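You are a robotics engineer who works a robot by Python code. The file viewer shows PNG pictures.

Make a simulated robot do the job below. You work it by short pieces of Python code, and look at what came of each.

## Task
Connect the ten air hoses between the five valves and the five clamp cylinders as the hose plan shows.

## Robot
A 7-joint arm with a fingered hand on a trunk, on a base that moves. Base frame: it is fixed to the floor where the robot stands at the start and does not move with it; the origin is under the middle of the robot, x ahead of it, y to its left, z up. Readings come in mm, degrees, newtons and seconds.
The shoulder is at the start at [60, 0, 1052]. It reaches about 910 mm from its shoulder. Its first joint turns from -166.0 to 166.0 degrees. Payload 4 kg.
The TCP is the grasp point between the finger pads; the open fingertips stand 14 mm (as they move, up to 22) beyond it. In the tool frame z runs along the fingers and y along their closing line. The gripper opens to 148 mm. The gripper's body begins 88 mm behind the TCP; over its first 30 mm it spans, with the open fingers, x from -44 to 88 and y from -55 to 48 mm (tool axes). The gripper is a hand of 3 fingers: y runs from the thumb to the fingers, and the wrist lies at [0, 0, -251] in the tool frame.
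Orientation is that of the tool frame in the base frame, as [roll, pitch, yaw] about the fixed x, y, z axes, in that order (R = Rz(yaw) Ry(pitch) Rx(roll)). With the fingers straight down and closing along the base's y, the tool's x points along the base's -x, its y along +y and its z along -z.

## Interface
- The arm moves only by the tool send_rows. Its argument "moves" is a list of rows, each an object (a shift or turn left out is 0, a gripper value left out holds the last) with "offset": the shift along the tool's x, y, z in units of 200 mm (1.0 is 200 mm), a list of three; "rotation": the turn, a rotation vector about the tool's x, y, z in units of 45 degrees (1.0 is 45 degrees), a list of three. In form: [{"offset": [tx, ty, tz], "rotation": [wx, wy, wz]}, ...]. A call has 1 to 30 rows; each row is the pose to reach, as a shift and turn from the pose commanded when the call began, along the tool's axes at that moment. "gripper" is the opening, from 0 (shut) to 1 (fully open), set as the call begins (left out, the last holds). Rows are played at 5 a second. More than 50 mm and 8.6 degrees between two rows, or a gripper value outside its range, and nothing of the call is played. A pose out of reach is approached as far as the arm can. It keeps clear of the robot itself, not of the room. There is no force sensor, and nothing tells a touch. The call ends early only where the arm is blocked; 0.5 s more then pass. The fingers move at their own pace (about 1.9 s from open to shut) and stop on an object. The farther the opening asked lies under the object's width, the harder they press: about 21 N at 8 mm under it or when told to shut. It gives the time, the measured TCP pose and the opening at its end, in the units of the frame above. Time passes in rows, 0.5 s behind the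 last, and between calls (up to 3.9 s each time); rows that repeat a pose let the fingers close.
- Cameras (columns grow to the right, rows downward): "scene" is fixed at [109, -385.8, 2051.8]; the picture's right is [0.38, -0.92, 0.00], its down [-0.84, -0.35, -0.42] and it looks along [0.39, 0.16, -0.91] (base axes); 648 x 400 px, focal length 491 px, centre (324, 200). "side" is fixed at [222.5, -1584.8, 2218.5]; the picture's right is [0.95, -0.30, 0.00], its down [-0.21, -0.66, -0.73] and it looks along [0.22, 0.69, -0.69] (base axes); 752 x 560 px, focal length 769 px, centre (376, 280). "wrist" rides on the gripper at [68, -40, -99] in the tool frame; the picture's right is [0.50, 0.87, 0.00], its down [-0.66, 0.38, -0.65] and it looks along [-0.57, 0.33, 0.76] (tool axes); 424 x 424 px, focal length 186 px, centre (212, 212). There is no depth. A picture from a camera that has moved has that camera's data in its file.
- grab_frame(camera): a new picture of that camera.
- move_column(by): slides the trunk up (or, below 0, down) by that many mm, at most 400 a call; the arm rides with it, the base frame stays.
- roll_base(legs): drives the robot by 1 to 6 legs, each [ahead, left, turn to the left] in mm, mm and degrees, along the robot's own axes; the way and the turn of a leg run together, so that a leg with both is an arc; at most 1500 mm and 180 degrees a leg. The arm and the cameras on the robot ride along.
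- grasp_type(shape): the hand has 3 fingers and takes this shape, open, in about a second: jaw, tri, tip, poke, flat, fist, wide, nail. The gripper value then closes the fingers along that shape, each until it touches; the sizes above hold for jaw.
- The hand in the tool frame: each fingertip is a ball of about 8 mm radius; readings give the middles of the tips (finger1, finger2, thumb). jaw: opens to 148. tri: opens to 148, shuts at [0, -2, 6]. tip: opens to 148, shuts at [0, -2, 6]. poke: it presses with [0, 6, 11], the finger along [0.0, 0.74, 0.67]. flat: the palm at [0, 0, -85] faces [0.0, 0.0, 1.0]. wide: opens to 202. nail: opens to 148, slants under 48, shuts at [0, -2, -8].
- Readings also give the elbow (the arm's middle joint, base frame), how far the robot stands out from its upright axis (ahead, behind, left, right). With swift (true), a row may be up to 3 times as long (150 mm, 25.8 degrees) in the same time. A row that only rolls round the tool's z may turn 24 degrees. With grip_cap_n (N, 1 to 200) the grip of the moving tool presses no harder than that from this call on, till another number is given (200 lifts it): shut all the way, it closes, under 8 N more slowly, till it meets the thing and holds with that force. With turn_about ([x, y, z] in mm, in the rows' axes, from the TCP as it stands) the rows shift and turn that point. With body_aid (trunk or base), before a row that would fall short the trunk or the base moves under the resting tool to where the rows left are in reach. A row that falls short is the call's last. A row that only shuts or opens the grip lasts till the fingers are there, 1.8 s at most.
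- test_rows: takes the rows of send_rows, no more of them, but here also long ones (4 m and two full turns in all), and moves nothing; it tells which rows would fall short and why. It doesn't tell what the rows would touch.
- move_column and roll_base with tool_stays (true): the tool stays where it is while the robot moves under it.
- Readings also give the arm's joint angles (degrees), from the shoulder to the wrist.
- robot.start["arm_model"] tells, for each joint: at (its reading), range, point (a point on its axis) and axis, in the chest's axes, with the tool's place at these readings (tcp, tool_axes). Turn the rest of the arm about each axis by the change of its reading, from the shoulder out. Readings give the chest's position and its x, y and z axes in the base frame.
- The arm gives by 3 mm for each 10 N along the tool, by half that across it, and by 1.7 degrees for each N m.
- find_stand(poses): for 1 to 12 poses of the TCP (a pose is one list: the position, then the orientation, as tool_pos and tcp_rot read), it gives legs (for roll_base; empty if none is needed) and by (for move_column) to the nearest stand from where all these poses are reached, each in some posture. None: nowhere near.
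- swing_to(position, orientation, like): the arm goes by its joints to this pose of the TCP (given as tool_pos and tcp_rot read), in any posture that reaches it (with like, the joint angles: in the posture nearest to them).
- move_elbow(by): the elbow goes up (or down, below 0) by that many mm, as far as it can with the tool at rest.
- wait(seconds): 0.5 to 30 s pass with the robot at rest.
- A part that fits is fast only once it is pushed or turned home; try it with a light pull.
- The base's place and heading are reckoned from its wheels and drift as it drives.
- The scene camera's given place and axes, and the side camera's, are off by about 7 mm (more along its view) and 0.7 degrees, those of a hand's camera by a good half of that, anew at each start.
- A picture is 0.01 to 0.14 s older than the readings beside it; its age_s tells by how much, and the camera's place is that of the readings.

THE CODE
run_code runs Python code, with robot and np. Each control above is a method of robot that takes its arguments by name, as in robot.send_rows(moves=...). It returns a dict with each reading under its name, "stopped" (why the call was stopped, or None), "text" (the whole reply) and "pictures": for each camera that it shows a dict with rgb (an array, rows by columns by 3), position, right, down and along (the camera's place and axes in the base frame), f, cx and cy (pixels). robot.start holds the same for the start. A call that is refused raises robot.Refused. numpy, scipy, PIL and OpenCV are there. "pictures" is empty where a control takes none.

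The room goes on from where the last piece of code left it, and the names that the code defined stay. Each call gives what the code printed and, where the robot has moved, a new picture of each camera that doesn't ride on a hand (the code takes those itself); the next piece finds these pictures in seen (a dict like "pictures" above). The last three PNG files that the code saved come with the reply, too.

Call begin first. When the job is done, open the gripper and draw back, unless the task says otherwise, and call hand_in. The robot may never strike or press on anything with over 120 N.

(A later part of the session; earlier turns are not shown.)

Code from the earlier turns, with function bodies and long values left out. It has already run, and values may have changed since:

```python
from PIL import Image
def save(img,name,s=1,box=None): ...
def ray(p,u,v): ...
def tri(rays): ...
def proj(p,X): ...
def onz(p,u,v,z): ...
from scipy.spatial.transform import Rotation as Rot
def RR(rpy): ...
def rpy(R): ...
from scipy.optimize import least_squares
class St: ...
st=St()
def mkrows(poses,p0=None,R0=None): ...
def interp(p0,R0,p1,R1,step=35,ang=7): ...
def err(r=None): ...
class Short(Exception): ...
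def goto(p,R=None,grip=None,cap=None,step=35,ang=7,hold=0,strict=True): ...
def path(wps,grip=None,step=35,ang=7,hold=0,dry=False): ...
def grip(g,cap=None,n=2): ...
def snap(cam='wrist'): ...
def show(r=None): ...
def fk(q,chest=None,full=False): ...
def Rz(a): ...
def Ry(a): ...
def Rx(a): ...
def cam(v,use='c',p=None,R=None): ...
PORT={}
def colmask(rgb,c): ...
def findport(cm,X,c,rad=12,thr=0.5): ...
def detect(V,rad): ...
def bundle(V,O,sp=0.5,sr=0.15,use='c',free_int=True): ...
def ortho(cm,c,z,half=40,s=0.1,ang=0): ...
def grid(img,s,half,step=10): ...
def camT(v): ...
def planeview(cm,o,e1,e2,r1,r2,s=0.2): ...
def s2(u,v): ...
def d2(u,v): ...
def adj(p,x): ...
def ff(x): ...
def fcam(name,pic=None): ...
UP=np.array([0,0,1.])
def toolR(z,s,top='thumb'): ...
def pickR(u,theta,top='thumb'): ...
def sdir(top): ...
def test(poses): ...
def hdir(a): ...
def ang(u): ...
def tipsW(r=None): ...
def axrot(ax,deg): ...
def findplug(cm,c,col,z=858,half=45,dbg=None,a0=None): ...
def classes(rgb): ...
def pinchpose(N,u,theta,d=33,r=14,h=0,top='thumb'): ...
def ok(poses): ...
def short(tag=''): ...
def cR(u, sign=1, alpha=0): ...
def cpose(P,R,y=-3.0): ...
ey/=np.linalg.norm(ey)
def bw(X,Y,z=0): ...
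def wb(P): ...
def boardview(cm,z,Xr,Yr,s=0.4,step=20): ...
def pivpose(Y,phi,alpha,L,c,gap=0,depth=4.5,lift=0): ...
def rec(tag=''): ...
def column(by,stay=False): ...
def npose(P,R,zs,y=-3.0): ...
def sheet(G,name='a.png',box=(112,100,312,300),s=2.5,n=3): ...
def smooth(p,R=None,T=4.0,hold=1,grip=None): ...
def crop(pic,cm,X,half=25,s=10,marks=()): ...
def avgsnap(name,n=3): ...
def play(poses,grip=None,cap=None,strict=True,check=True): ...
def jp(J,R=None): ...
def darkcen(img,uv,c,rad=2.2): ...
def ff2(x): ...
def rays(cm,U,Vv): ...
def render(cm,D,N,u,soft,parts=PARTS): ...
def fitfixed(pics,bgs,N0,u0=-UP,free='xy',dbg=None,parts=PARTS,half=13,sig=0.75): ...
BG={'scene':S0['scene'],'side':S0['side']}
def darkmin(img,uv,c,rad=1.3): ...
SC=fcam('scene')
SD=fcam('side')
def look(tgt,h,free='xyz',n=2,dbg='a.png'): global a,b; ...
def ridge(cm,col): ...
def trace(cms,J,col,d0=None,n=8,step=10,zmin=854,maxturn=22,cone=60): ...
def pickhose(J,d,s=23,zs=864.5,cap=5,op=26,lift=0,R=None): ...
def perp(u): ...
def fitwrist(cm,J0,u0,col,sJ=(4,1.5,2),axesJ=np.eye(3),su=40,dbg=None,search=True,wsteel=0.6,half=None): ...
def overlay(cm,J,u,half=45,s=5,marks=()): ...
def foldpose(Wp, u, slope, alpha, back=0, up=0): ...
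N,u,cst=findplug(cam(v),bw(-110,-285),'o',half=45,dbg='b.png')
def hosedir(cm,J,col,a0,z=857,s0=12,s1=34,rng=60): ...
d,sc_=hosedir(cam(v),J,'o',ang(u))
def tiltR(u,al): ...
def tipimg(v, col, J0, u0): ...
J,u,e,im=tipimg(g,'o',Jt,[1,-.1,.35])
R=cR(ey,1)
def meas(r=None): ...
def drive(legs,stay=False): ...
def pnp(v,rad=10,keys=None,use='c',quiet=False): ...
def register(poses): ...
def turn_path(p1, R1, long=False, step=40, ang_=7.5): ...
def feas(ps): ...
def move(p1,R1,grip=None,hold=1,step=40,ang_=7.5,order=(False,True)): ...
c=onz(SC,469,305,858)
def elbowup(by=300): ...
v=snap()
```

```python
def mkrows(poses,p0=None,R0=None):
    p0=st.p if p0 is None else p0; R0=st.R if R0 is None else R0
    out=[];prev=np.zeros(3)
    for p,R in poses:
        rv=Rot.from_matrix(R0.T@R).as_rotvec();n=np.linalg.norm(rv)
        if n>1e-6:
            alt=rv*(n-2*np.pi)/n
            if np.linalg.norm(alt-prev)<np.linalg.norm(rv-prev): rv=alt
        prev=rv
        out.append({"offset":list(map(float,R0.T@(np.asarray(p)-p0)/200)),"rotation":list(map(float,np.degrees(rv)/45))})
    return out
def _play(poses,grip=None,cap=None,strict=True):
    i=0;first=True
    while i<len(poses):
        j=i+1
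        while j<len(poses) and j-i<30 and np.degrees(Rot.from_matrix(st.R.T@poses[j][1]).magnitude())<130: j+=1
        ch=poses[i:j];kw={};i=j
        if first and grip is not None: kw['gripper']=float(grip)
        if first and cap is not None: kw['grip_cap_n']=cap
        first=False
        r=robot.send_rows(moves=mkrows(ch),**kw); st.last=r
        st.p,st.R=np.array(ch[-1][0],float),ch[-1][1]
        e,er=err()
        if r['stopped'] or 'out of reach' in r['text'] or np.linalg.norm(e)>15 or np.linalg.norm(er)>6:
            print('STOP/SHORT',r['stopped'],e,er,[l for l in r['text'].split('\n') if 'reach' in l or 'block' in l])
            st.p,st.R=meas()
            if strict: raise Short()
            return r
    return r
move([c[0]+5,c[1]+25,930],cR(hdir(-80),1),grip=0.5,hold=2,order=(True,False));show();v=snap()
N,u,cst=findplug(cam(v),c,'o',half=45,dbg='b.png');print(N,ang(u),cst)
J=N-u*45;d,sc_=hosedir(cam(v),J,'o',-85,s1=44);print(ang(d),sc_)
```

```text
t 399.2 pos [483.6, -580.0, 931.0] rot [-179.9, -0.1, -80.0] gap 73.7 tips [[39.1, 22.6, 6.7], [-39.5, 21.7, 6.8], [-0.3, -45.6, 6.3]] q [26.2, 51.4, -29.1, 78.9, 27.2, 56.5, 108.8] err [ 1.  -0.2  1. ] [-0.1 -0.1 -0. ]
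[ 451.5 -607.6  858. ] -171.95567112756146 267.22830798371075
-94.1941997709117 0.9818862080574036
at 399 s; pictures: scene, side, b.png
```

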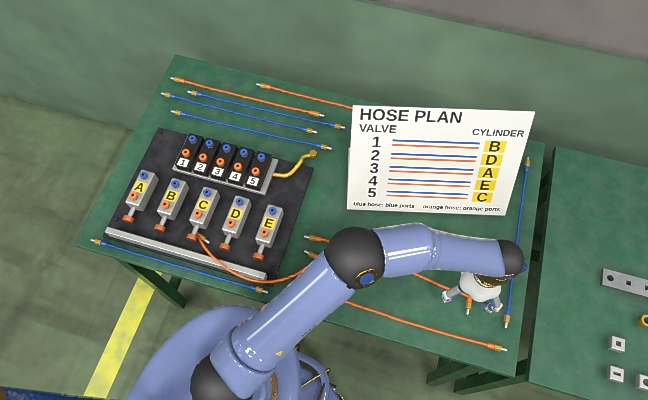

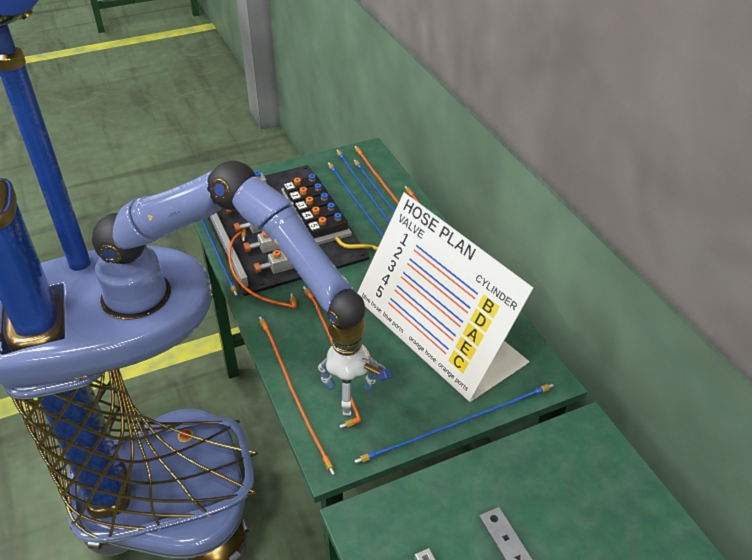

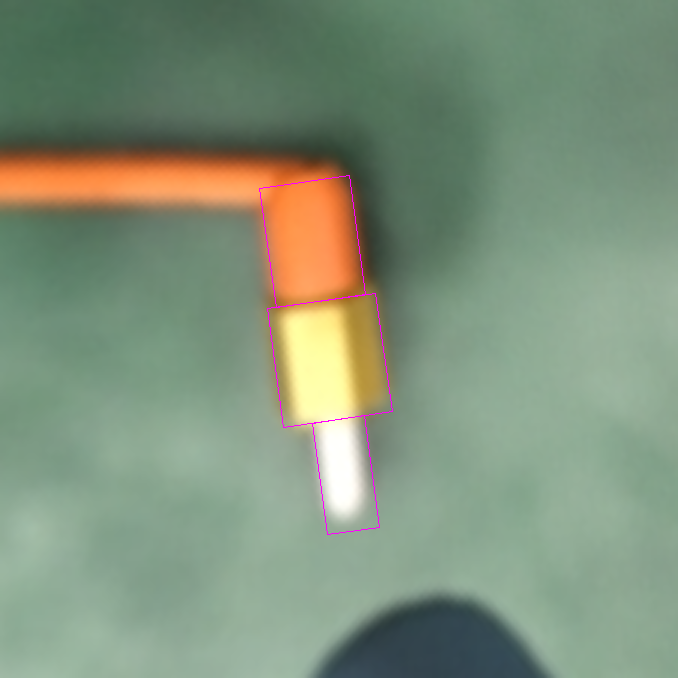

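```python
J=N-u*46.5;d,sc_=hosedir(cam(v),J,'o',-85,s1=44);print(ang(d),sc_)
G=[]
t=pickhose(J,d,s=34);rec()
goto(t+UP*35,step=10,hold=1);rec('up')
goto(t+UP*75,step=10,hold=3);rec('up');a=snap('scene');b=snap('side')
sheet(G,box=(137,50,337,250),s=2.5)
Image.fromarray(np.hstack([crop(a,SC,st.p-UP*20,half=30,s=8),crop(b,SD,st.p-UP*20,half=30,s=8)])).save('c.png')
```

```text
-91.46212056725855 0.9886525869369507
down gap 25.6 tips [[18.1, 9.8, 6.0], [-17.7, 11.5, 5.7], [0.2, -21.2, 5.7]] e [-0.9 -1.   0.3] tipz [858.8 859.1 859.1]
shut gap 0.0 tips [[8.9, 6.7, 8.2], [-7.7, 6.9, 7.4], [0.4, -9.2, 8.2]] e [-1.9 -0.6  2. ] tipz [858.3 859.1 858.3]
 gap 0.0 tips [[8.9, 6.7, 8.2], [-7.7, 6.9, 7.4], [0.4, -9.2, 8.2]] e [-1.9 -0.6  2. ] tipz [858.3 859.1 858.3]
up gap 0.0 tips [[8.9, 6.7, 8.2], [-7.7, 6.9, 7.4], [0.4, -9.2, 8.2]] e [-0.2  1.5  0.6] tipz [891.9 892.7 891.9]
up gap 0.0 tips [[8.9, 6.7, 8.2], [-7.7, 6.9, 7.4], [0.4, -9.2, 8.2]] e [ 1.3  1.7 -0.8] tipz [930.5 931.3 930.5]
at 408 s; pictures: scene, side, a.png, c.png
```

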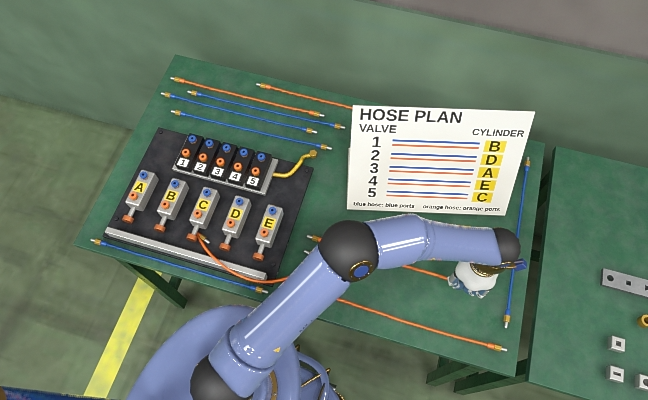

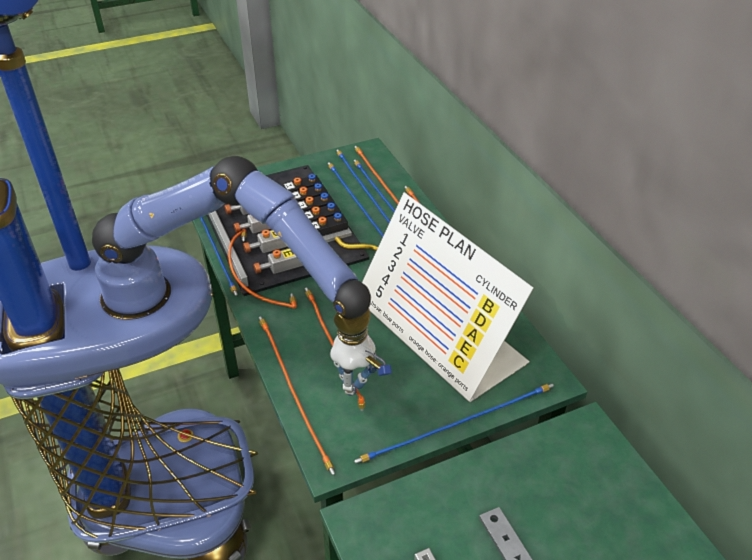

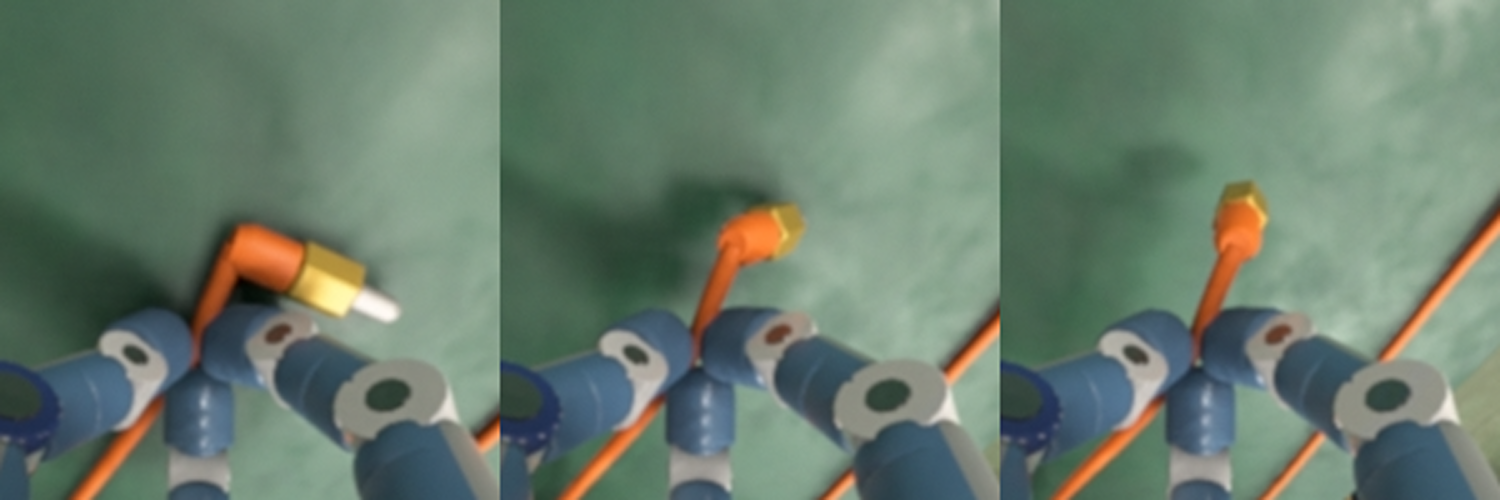

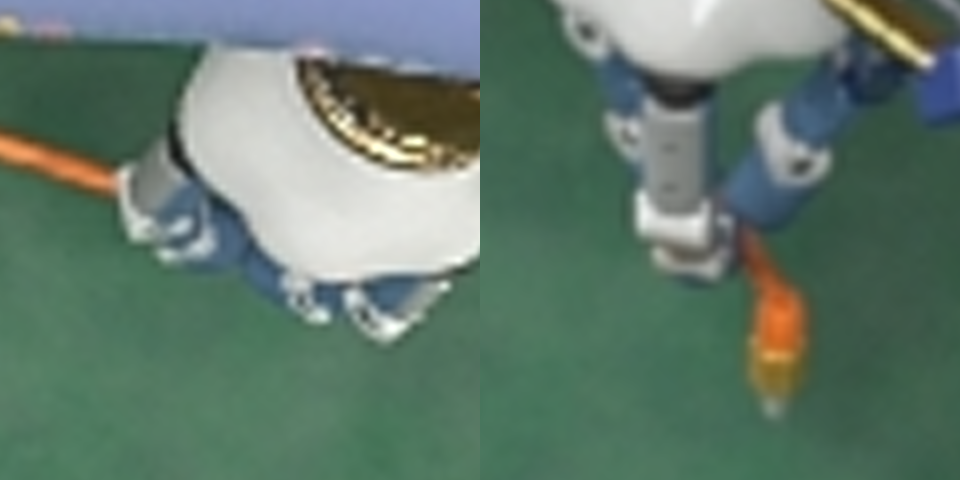

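```python
G=[]
Rl=tiltR(hdir(10),-30)
print(feas(interp(st.p,st.R,[520,-330,1130],tiltR(hdir(-40),-15))+interp([520,-330,1130],tiltR(hdir(-40),-15),[520,-240,1330],Rl)))
smooth([520,-330,1130],tiltR(hdir(-40),-15),3.2,hold=0);rec()
smooth([520,-240,1330],Rl,3.2,hold=4);rec()
a=snap('scene');b=snap('side')
sheet(G,box=(0,0,424,424),s=1.5)
```

```text
(True, 'every row is in reach')
 gap 0.0 tips [[8.9, 6.7, 8.2], [-7.7, 6.9, 7.4], [0.4, -9.2, 8.2]] e [-0.4  0.8  0.3] tipz [1124.6 1121.2 1122.5]
 gap 0.0 tips [[7.9, 6.2, 8.4], [-7.7, 6.9, 7.4], [0.4, -9.2, 8.2]] e [ 1.1 -0.4  0.9] tipz [1327.5 1320.6 1324. ]
at 420 s; pictures: scene, side, a.png
```

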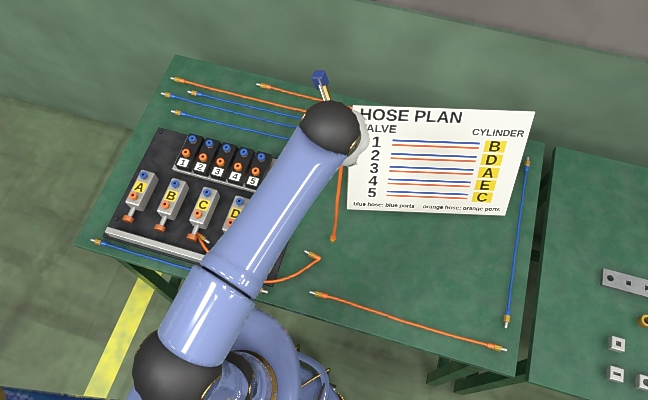

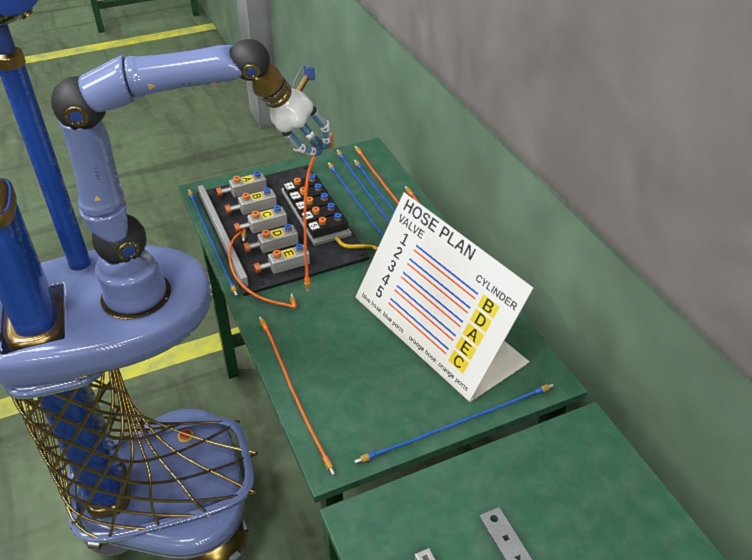

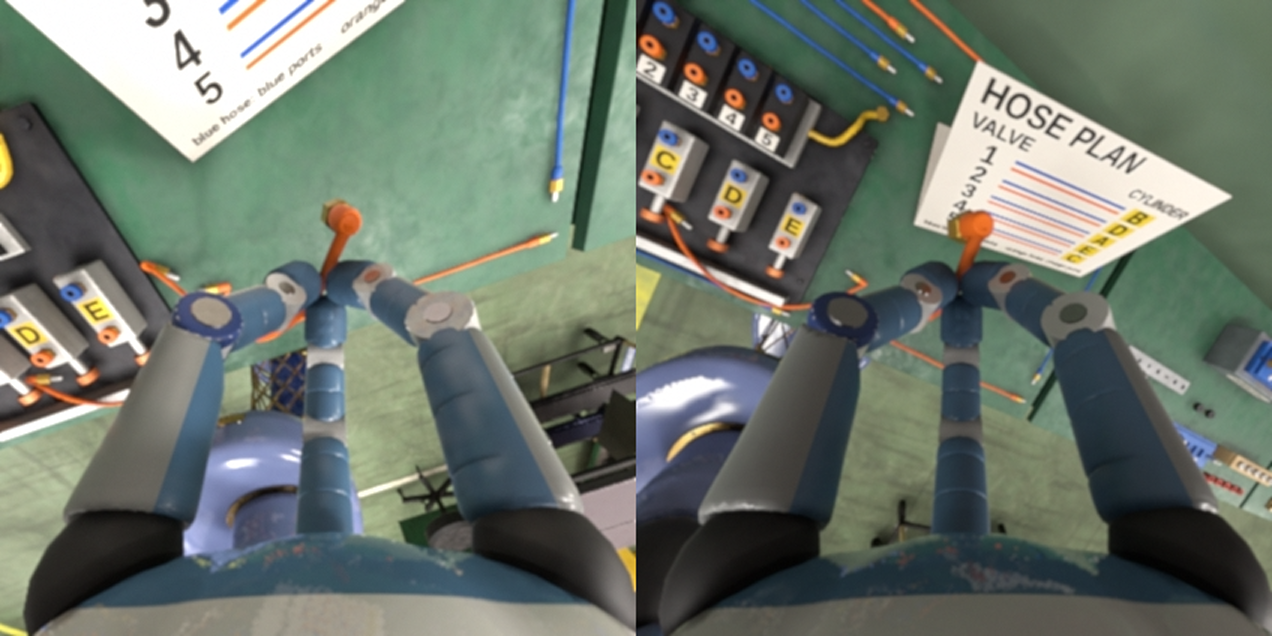

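```python
X,_=tri([ray(SC,333,242),ray(SD,307,291)]);print(X,_)
N,u,cst=fitfixed({'scene':a,'side':b},BG,X,free='xyz',dbg='c.png');print(N,u*57,cst,N-st.p)
off=N-st.p
tgt=PORT['Eo']
smooth(st.p+[0,0,max(0,tgt[2]+30-N[2])],None,1.2)
drive([[-24,194,0]]);short()
smooth(tgt+UP*14-off,None,2.4);robot.wait(seconds=2);short()
d=look(tgt,14)
```

```text
[ 475.  -243.9  922.1] [0.4, 0.4]
[ 471.8 -240.5  900.6] [-20.5  -8.2 -52.6] 854.5014164694157 [ -48.2   -0.5 -429.4]
base [-0.2, -6.4, 0.0]
 gap 0.0 tips [[7.9, 6.2, 8.4], [-7.7, 6.9, 7.4], [0.4, -9.2, 8.2]] e [0. 0. 0.] tipz [1373.4 1366.4 1369.8]
 gap 0.0 tips [[7.9, 6.2, 8.4], [-7.7, 6.9, 7.4], [0.4, -9.2, 8.2]] e [ 1.  -1.8  1.2] tipz [1357.7 1350.7 1354.1]
tip [ 8.9  0.3 28.4] tilt [1.6 3.7] 266
at 439 s; pictures: scene, side, c.png, a.png
```

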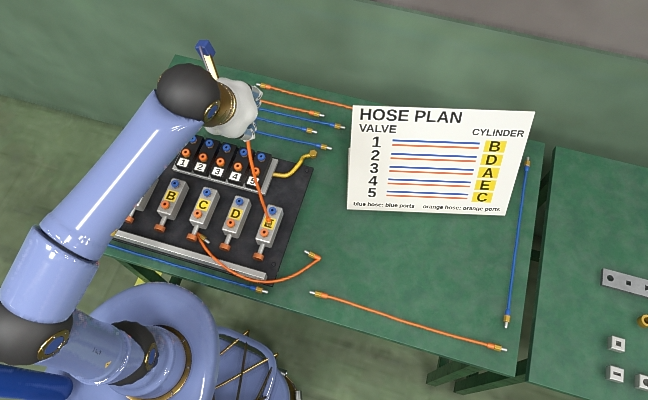

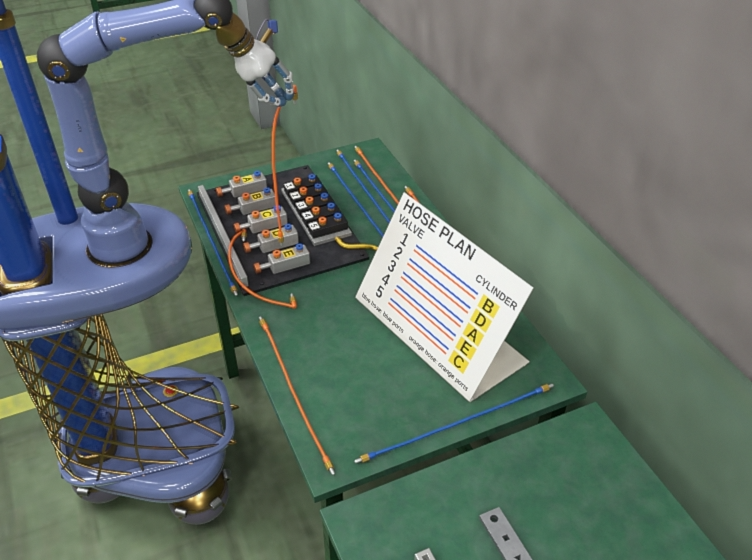

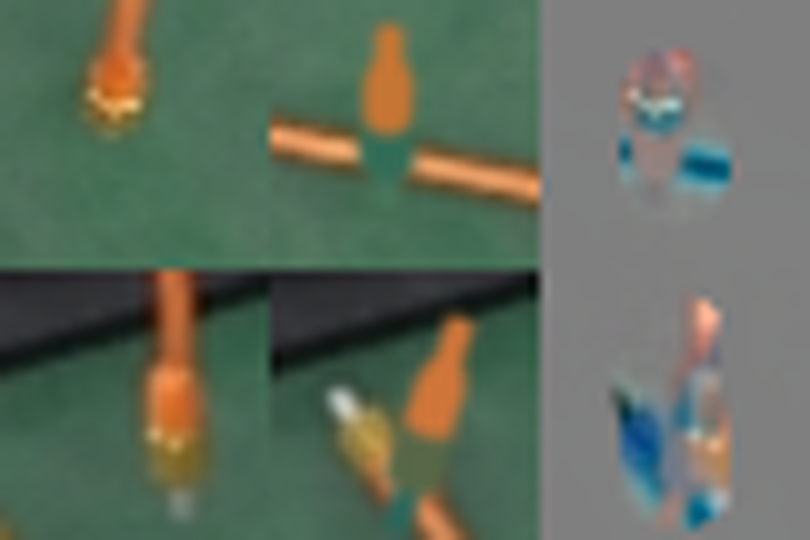

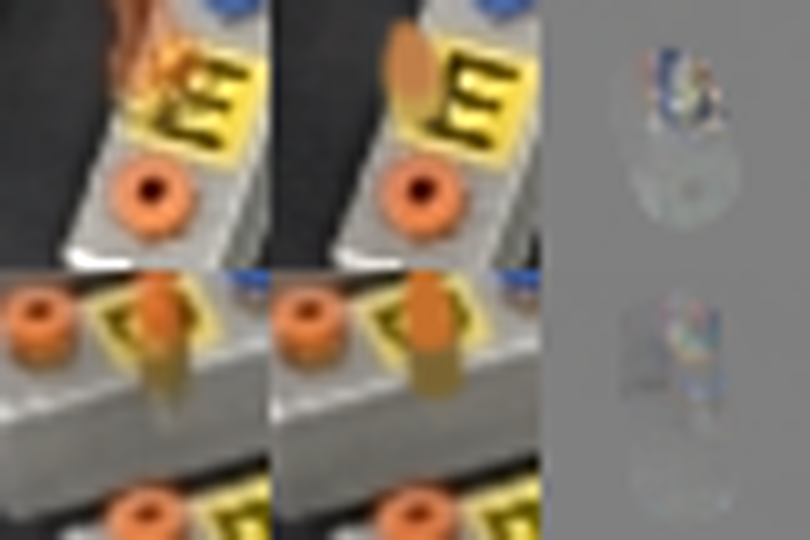

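```python
smooth(st.p+[-4,3,-22],None,2.6);robot.wait(seconds=4)
for i in range(4):
    d=look(tgt,13,n=1);print(st.last['t']);robot.wait(seconds=0.7)
short()
```

```text
tip [ 3.7 -2.1  9.7] tilt [-1.8 -1.1] 269
445.0
tip [ 4.  -2.6  9.8] tilt [-1.6 -1. ] 275
445.0
tip [ 4.9 -3.5  9.1] tilt [-1.4 -1.4] 247
445.0
tip [ 5.4 -4.5  9. ] tilt [-1.6 -1. ] 272
445.0
 gap 0.0 tips [[7.9, 6.2, 8.4], [-7.7, 6.9, 7.4], [0.4, -9.2, 8.2]] e [ 1.  -0.2 -1.3] tipz [1333.2 1326.2 1329.6]
at 453 s; pictures: scene, side, a.png
```

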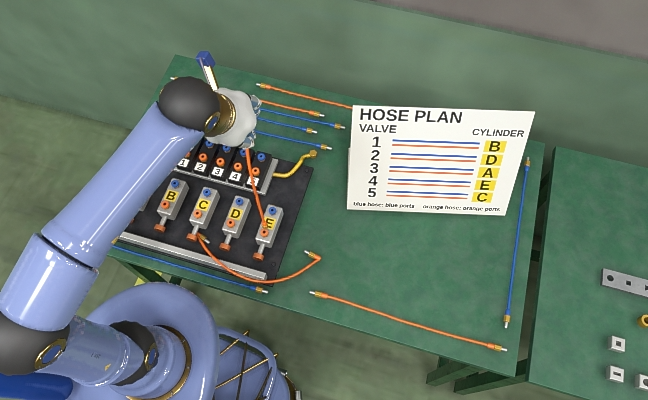

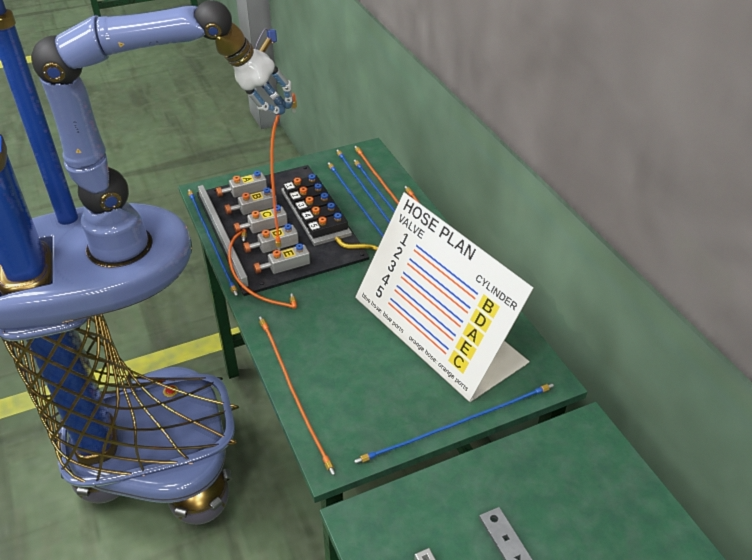

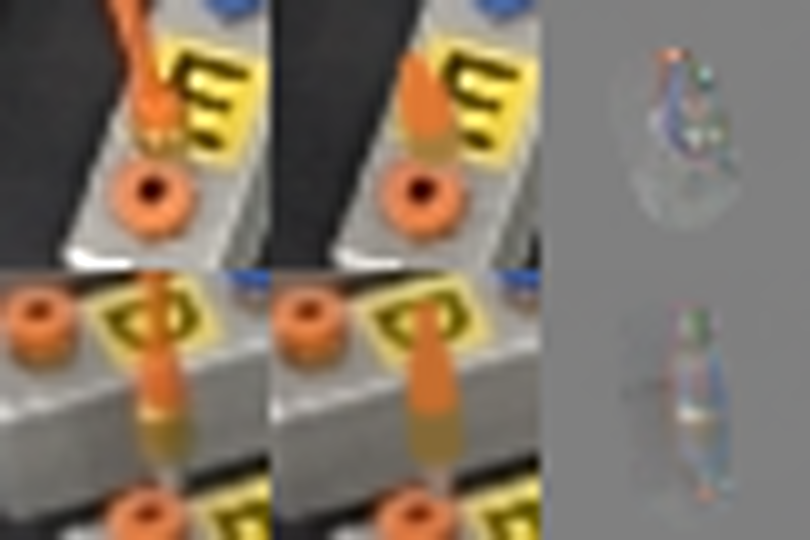

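```python
smooth(st.p+[-4.8,3.5,-3],None,2.4);robot.wait(seconds=2)
d=(look(tgt,6,n=1)+look(tgt,6,n=1))/2
smooth(st.p+[-d[0],-d[1],0],None,2.4)
d=look(tgt,6,n=1);a0,b0=a,b
ims=[]
def pair(X,half=15,s=12,marks=()):
    global a,b
    a=snap('scene');b=snap('side')
    return np.vstack([crop(a,SC,X,half=half,s=s,marks=marks),crop(b,SD,X,half=half,s=s,marks=marks)])
ims.append(pair(tgt+UP*15))
for dz in (8,7,7):
    smooth(st.p-UP*dz,None,1.2);ims.append(pair(tgt+UP*15))
short()
Image.fromarray(np.hstack(ims)).save('b.png')
```

```text
tip [-0.  -0.1  5.9] tilt [-2.3 -1.2] 314
tip [0.2 0.2 6.1] tilt [-2.1 -0.9] 314
tip [0.3 0.3 6. ] tilt [-2.1 -0.8] 322
 gap 0.0 tips [[7.9, 6.2, 8.4], [-7.7, 6.9, 7.4], [0.4, -9.2, 8.2]] e [1.2 0.  0.2] tipz [1309.7 1302.7 1306.1]
at 467 s; pictures: scene, side, a.png, b.png
```

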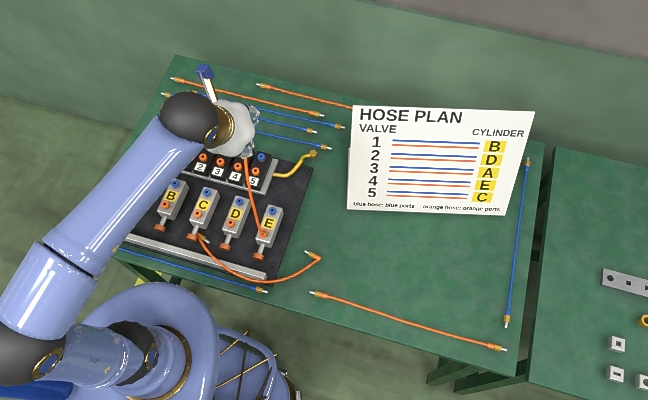

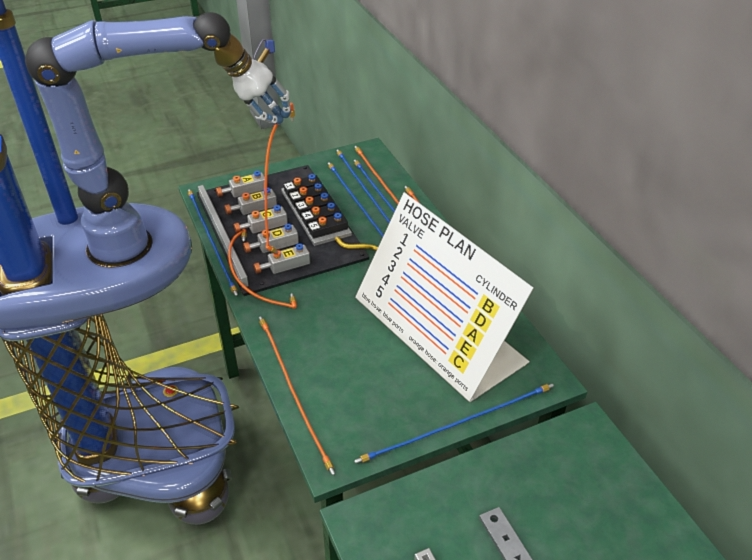

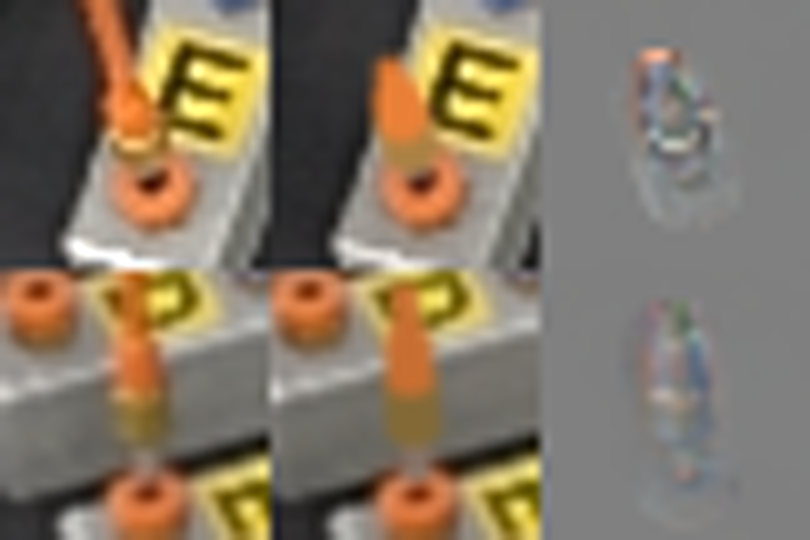

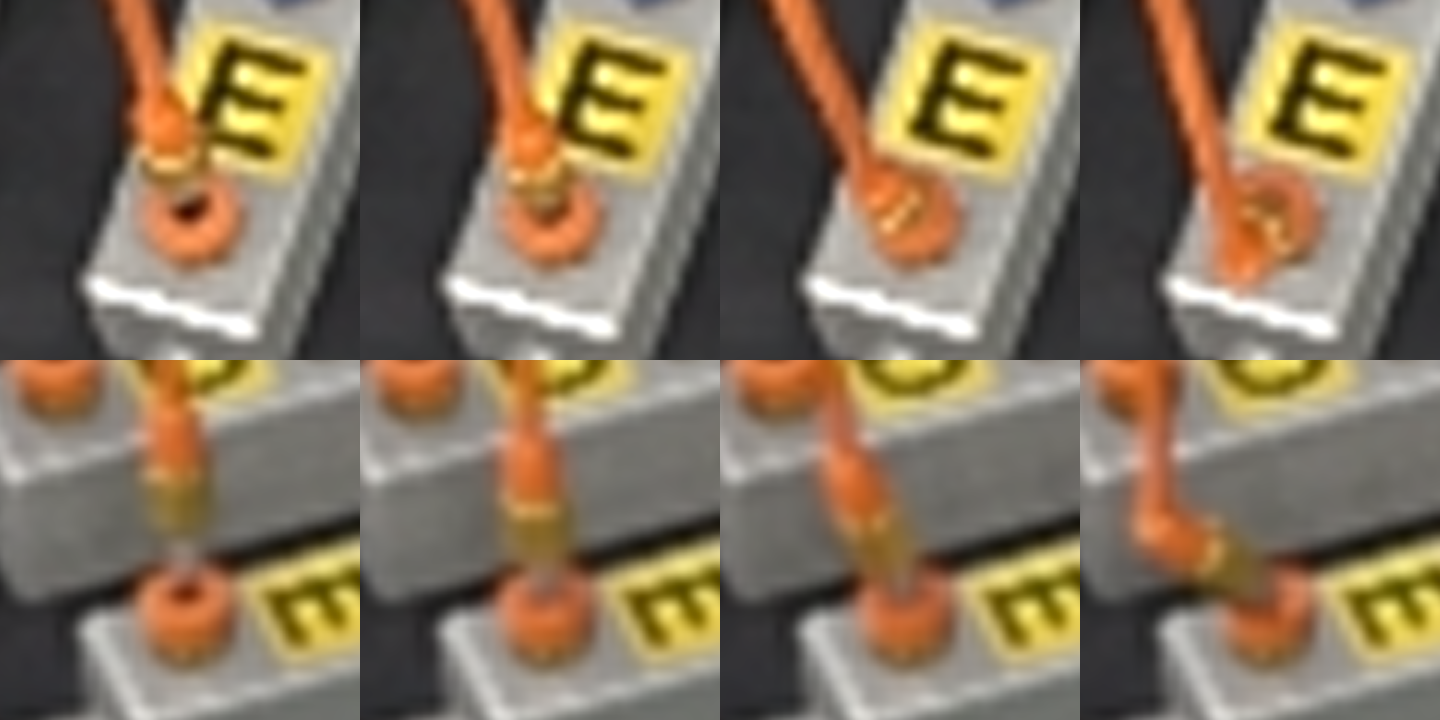

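```python
smooth(st.p+UP*55,None,1.6)
smooth([500,-400,1350],tiltR(hdir(40),-25),4);short()
smooth([500,-420,1240],tiltR(hdir(70),-20),2.4);short()
smooth([520,-260,920],cR(hdir(85),1),4);short()
goto([520,-240,880],cR(hdir(85),1),step=10);goto([520,-250,866],cR(hdir(85),1),step=8,hold=1);grip(26/148,n=2)
goto([520,-235,915],cR(hdir(85),1),grip=0.5,hold=2);v=snap()
save(v['rgb'],'a.png',2)
N,u,cst=findplug(cam(v),[522,-200],'o',half=50);print(N,ang(u),cst)
```

```text
NOT MOVED: would fall short: row 13, 14, 15, 16, 17, 18, 19, 20, 21 (row 13: joint 6 at its end (1 is at the shoulder); short by 5.0 mm and 0.0 degrees; no clear posture reaches the last pose from here; it does with the base 141.0 mm ahead and -141.0 to the left; it does with the tool turned by [-21.0, -17.0, -13.0] degrees about the base axes; with body_aid the robot looks for a place from which the rows are in reach)
Traceback (most recent call last):
  File "code57", line 3, in <module>
    smooth([500,-400,1350],tiltR(hdir(40),-25),4);short()
    ~~~~~~^^^^^^^^^^^^^^^^^^^^^^^^^^^^^^^^^^^^^^^
  File "code32", line 7, in smooth
    return play(ps+[ps[-1]]*hold,grip)
  File "code34", line 8, in play
    print('NOT MOVED:',t.split('\n')[0]);raise Short()
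                                         ^^^^^^^^^^^^^
Short
at 470 s; pictures: scene, side
```

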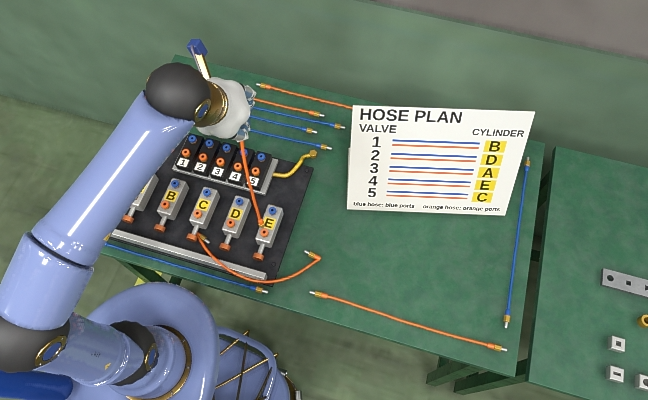

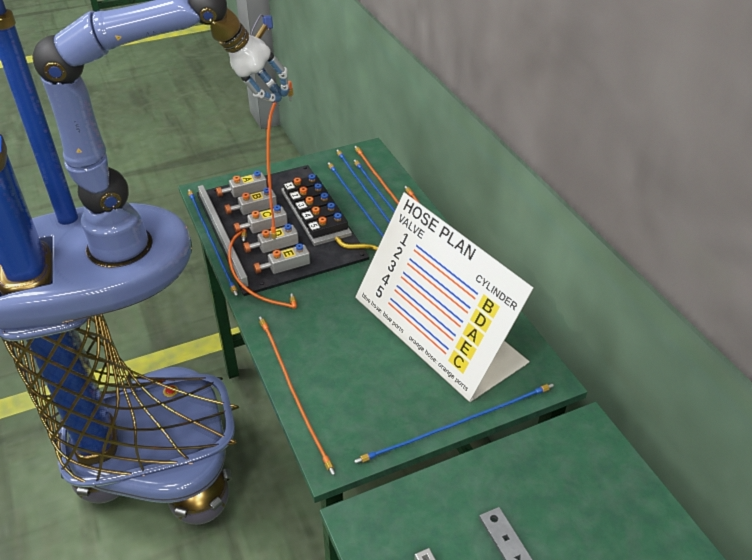

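```python
smooth([520,-250,1345],tiltR(hdir(0),-30),3);short()
smooth([520,-440,1285],tiltR(hdir(-10),-30),3);short()
smooth([520,-420,1200],tiltR(hdir(20),-25),2);short()
smooth([520,-250,920],cR(hdir(85),1),4);short()
goto([520,-230,885],cR(hdir(85),1),step=10);goto([520,-260,867],cR(hdir(85),1),step=8,hold=1);grip(26/148,n=2)
goto([520,-235,915],cR(hdir(85),1),grip=0.5,hold=2);v=snap()
save(v['rgb'],'a.png',2)
N,u,cst=findplug(cam(v),[522,-200],'o',half=50);print(N,ang(u),cst)
```

```text
gap 0.0 tips [[8.0, 6.2, 7.7], [-6.0, 5.8, 6.9], [0.4, -9.2, 8.2]] e [ 1.8  0.4 -1.7] tipz [1340.6 1334.3 1336.4]
 gap 0.0 tips [[8.0, 6.2, 7.7], [-6.0, 5.8, 6.9], [0.4, -9.2, 8.2]] e [ 2.7 -1.8 -1. ] tipz [1281.2 1275.  1277.1]
 gap 0.0 tips [[8.0, 6.2, 7.7], [-6.0, 5.8, 6.9], [0.4, -9.2, 8.2]] e [ 1.6 -0.6 -1.9] tipz [1194.5 1189.3 1190.9]
 gap 0.0 tips [[6.8, 5.8, 6.9], [-6.4, 6.2, 7.2], [0.4, -9.2, 8.2]] e [1.4 1.1 0.6] tipz [913.7 913.4 912.4]
[ 510.9 -231.9  858. ] -155.2591263246496 269.0668959043361
at 497 s; pictures: scene, side, a.png
```

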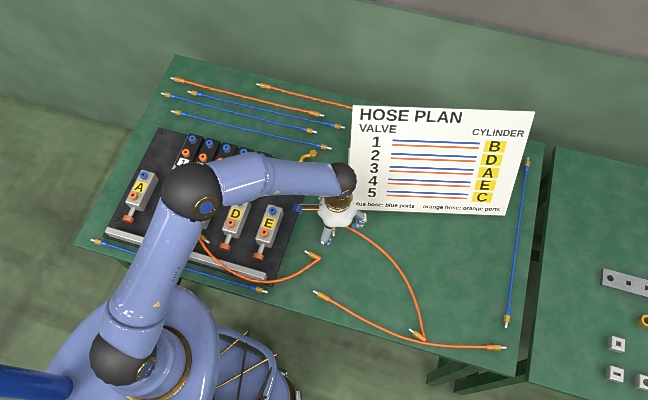

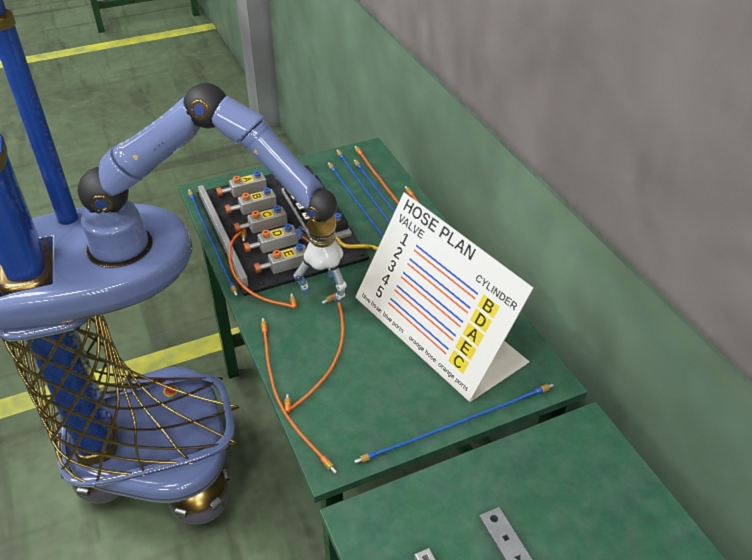

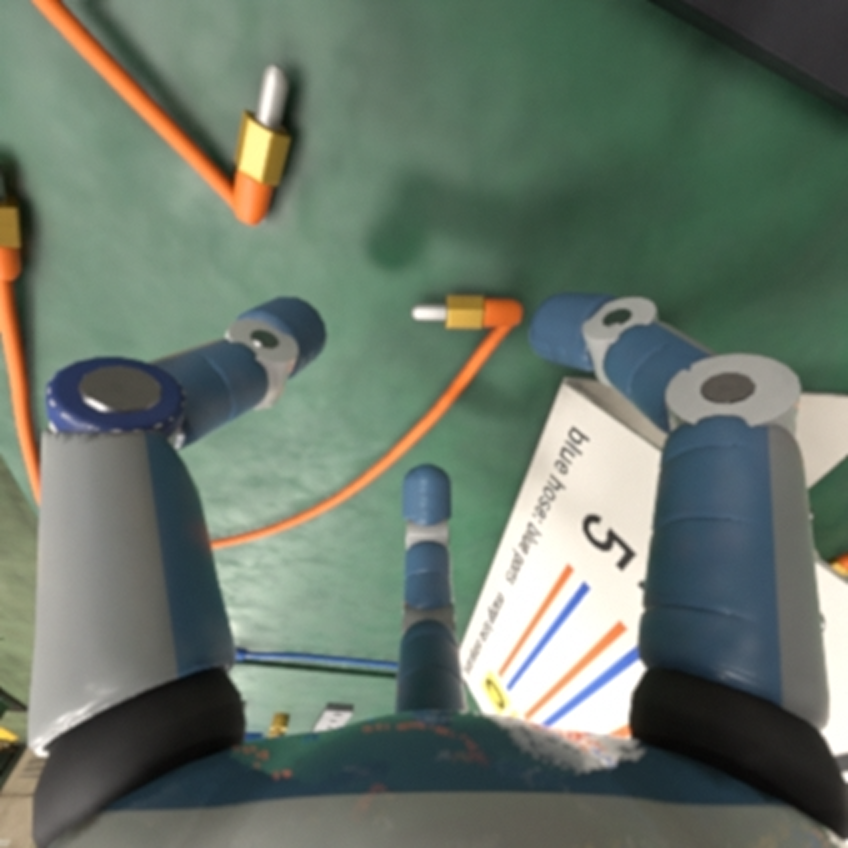

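```python
J=N-u*46.5;d,sc_=hosedir(cam(v),J,'o',85,s1=44);print(ang(d),sc_)
t=pickhose(J,d,s=38)
R=cR(hdir(90),1)
goto([510,-190,925],R,step=12,hold=2)
goto([510,-190,908],R,step=6);goto([510,-225,895],R,step=6);goto([510,-255,866],R,step=6);goto([510,-262,866],R,step=6,hold=1);grip(26/148,n=2)
goto([510,-235,910],R,grip=0.5,hold=2);v=snap()
N,u,cst=findplug(cam(v),[512,-200],'o',half=50,dbg='b.png');print(N,ang(u),cst)
J=N-u*46.5;d,sc_=hosedir(cam(v),J,'o',90);print(ang(d),sc_)
G=[]
t=pickhose(J,d,s=19);rec()
goto(t+UP*75,step=10,hold=3);rec('up')
grip(0,cap=20,n=5);rec('cap20')
sheet(G,box=(137,50,337,250),s=2.5)
```

```text
83.08383370804651 0.9875131845474243
down gap 26.3 tips [[18.1, 10.0, 6.2], [-17.9, 10.6, 6.4], [-0.4, -21.0, 5.7]] e [2.7 0.7 1.4] tipz [859.7 859.4 860.3]
shut gap 0.0 tips [[7.9, 5.4, 8.3], [-7.6, 5.0, 6.2], [-0.1, -7.2, 7.3]] e [ 1.7 -0.7  2.1] tipz [858.3 860.4 859.3]
[ 512.8 -236.7  858. ] -136.9600196029871 321.29731684739284
85.67529905735394 0.9932225942611694
down gap 26.1 tips [[18.0, 10.6, 5.8], [-18.7, 11.0, 5.8], [-0.3, -18.3, 4.0]] e [-2.5  0.9 11.8] tipz [870.4 870.2 872.6]
shut gap 0.0 tips [[6.2, 5.8, 6.9], [-8.1, 4.0, 7.6], [-0.2, -6.2, 6.8]] e [ 1.6 -2.   6.3] tipz [863.9 863.2 864. ]
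 gap 0.0 tips [[6.2, 5.8, 6.9], [-8.1, 4.0, 7.6], [-0.2, -6.2, 6.8]] e [ 1.6 -2.   6.3] tipz [863.9 863.2 864. ]
up gap 0.0 tips [[3.9, 4.3, 6.5], [-5.7, 3.0, 7.2], [0.0, -6.8, 4.7]] e [ 1.8 -0.3 -0.2] tipz [932.8 932.1 934.6]
cap20 gap 0.0 tips [[3.1, 4.1, 6.2], [-4.9, 2.1, 7.3], [0.0, -5.1, 4.0]] e [ 1.8 -0.3 -0.3] tipz [933.  931.9 935.2]
at 525 s; pictures: scene, side, b.png, a.png
```

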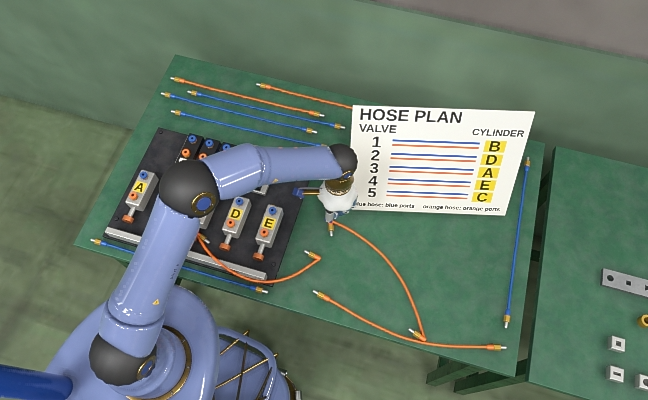

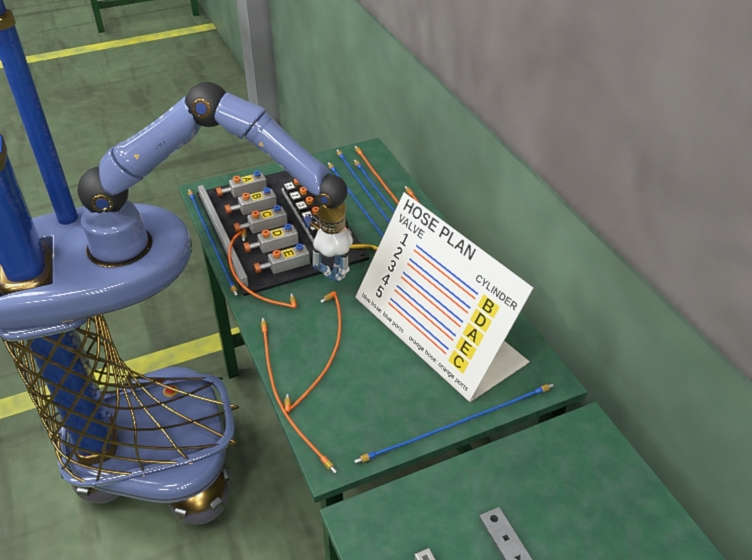

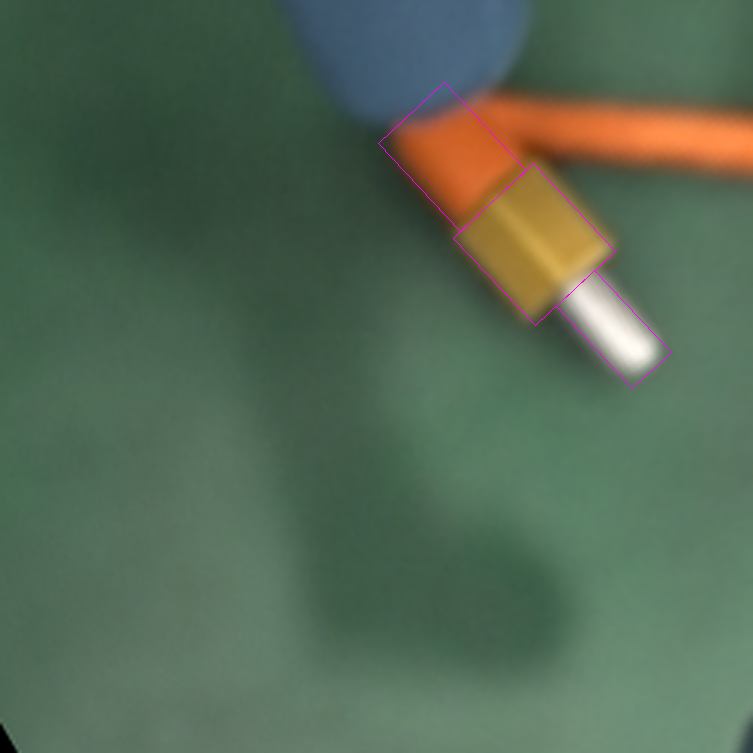

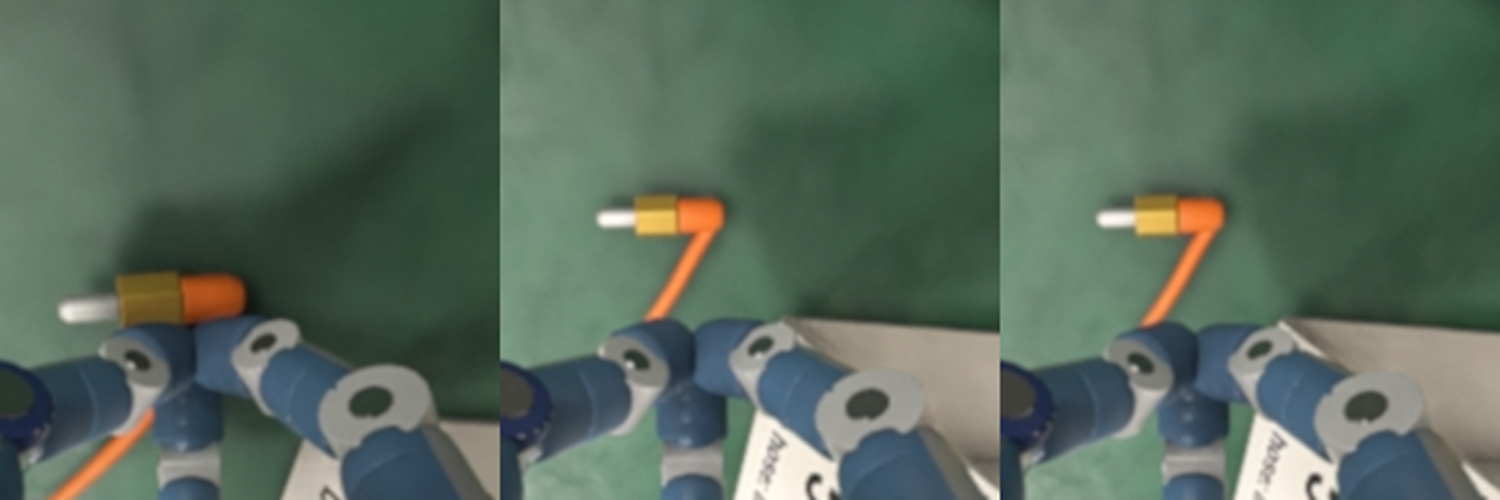

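```python
grip(0.6)
goto([500,-150,1010],cR(hdir(110),1))
register([([470,-50,1010],cR(hdir(130),1)),([500,20,1010],cR(hdir(150),1)),([480,60,1020],cR(hdir(170),1))])
goto([520,-190,1000],cR(hdir(200),1))
goto([525,-200,915],cR(hdir(200),1),grip=0.5,hold=2);v=snap()
N,u,cst=findplug(cam(v),[525,-205],'o',half=50,dbg='b.png');print(N,ang(u),cst)
J=N-u*46.5;d,sc_=hosedir(cam(v),J,'o',90);print(ang(d),sc_);show()
```

```text
pnp n 8 d [-0.72, 3.3, 0.44, -0.07, -0.09, 0.17] rms 0.024
pnp n 13 d [0.02, 2.87, -0.08, 0.18, -0.11, -0.01] rms 0.033
pnp n 17 d [1.52, 2.66, 0.2, -0.02, 0.24, 0.19] rms 0.039
T 0.02 [-0.5  1.2  0. ]
[ 510.1 -222.8  858. ] -151.4780226099971 356.52551650078266
83.42436502590772 0.993986189365387
t 534.3 pos [526.7, -203.5, 914.4] rot [179.9, -0.2, -160.1] gap 74.3 tips [[39.4, 21.7, 4.6], [-38.5, 21.8, 7.0], [0.6, -45.4, 6.1]] q [17.8, 42.8, -6.7, 92.8, 6.3, 45.0, -137.2] err [ 1.3 -2.1 -0.6] [ 0.   0.2 -0.1]
at 534 s; pictures: scene, side, b.png
```

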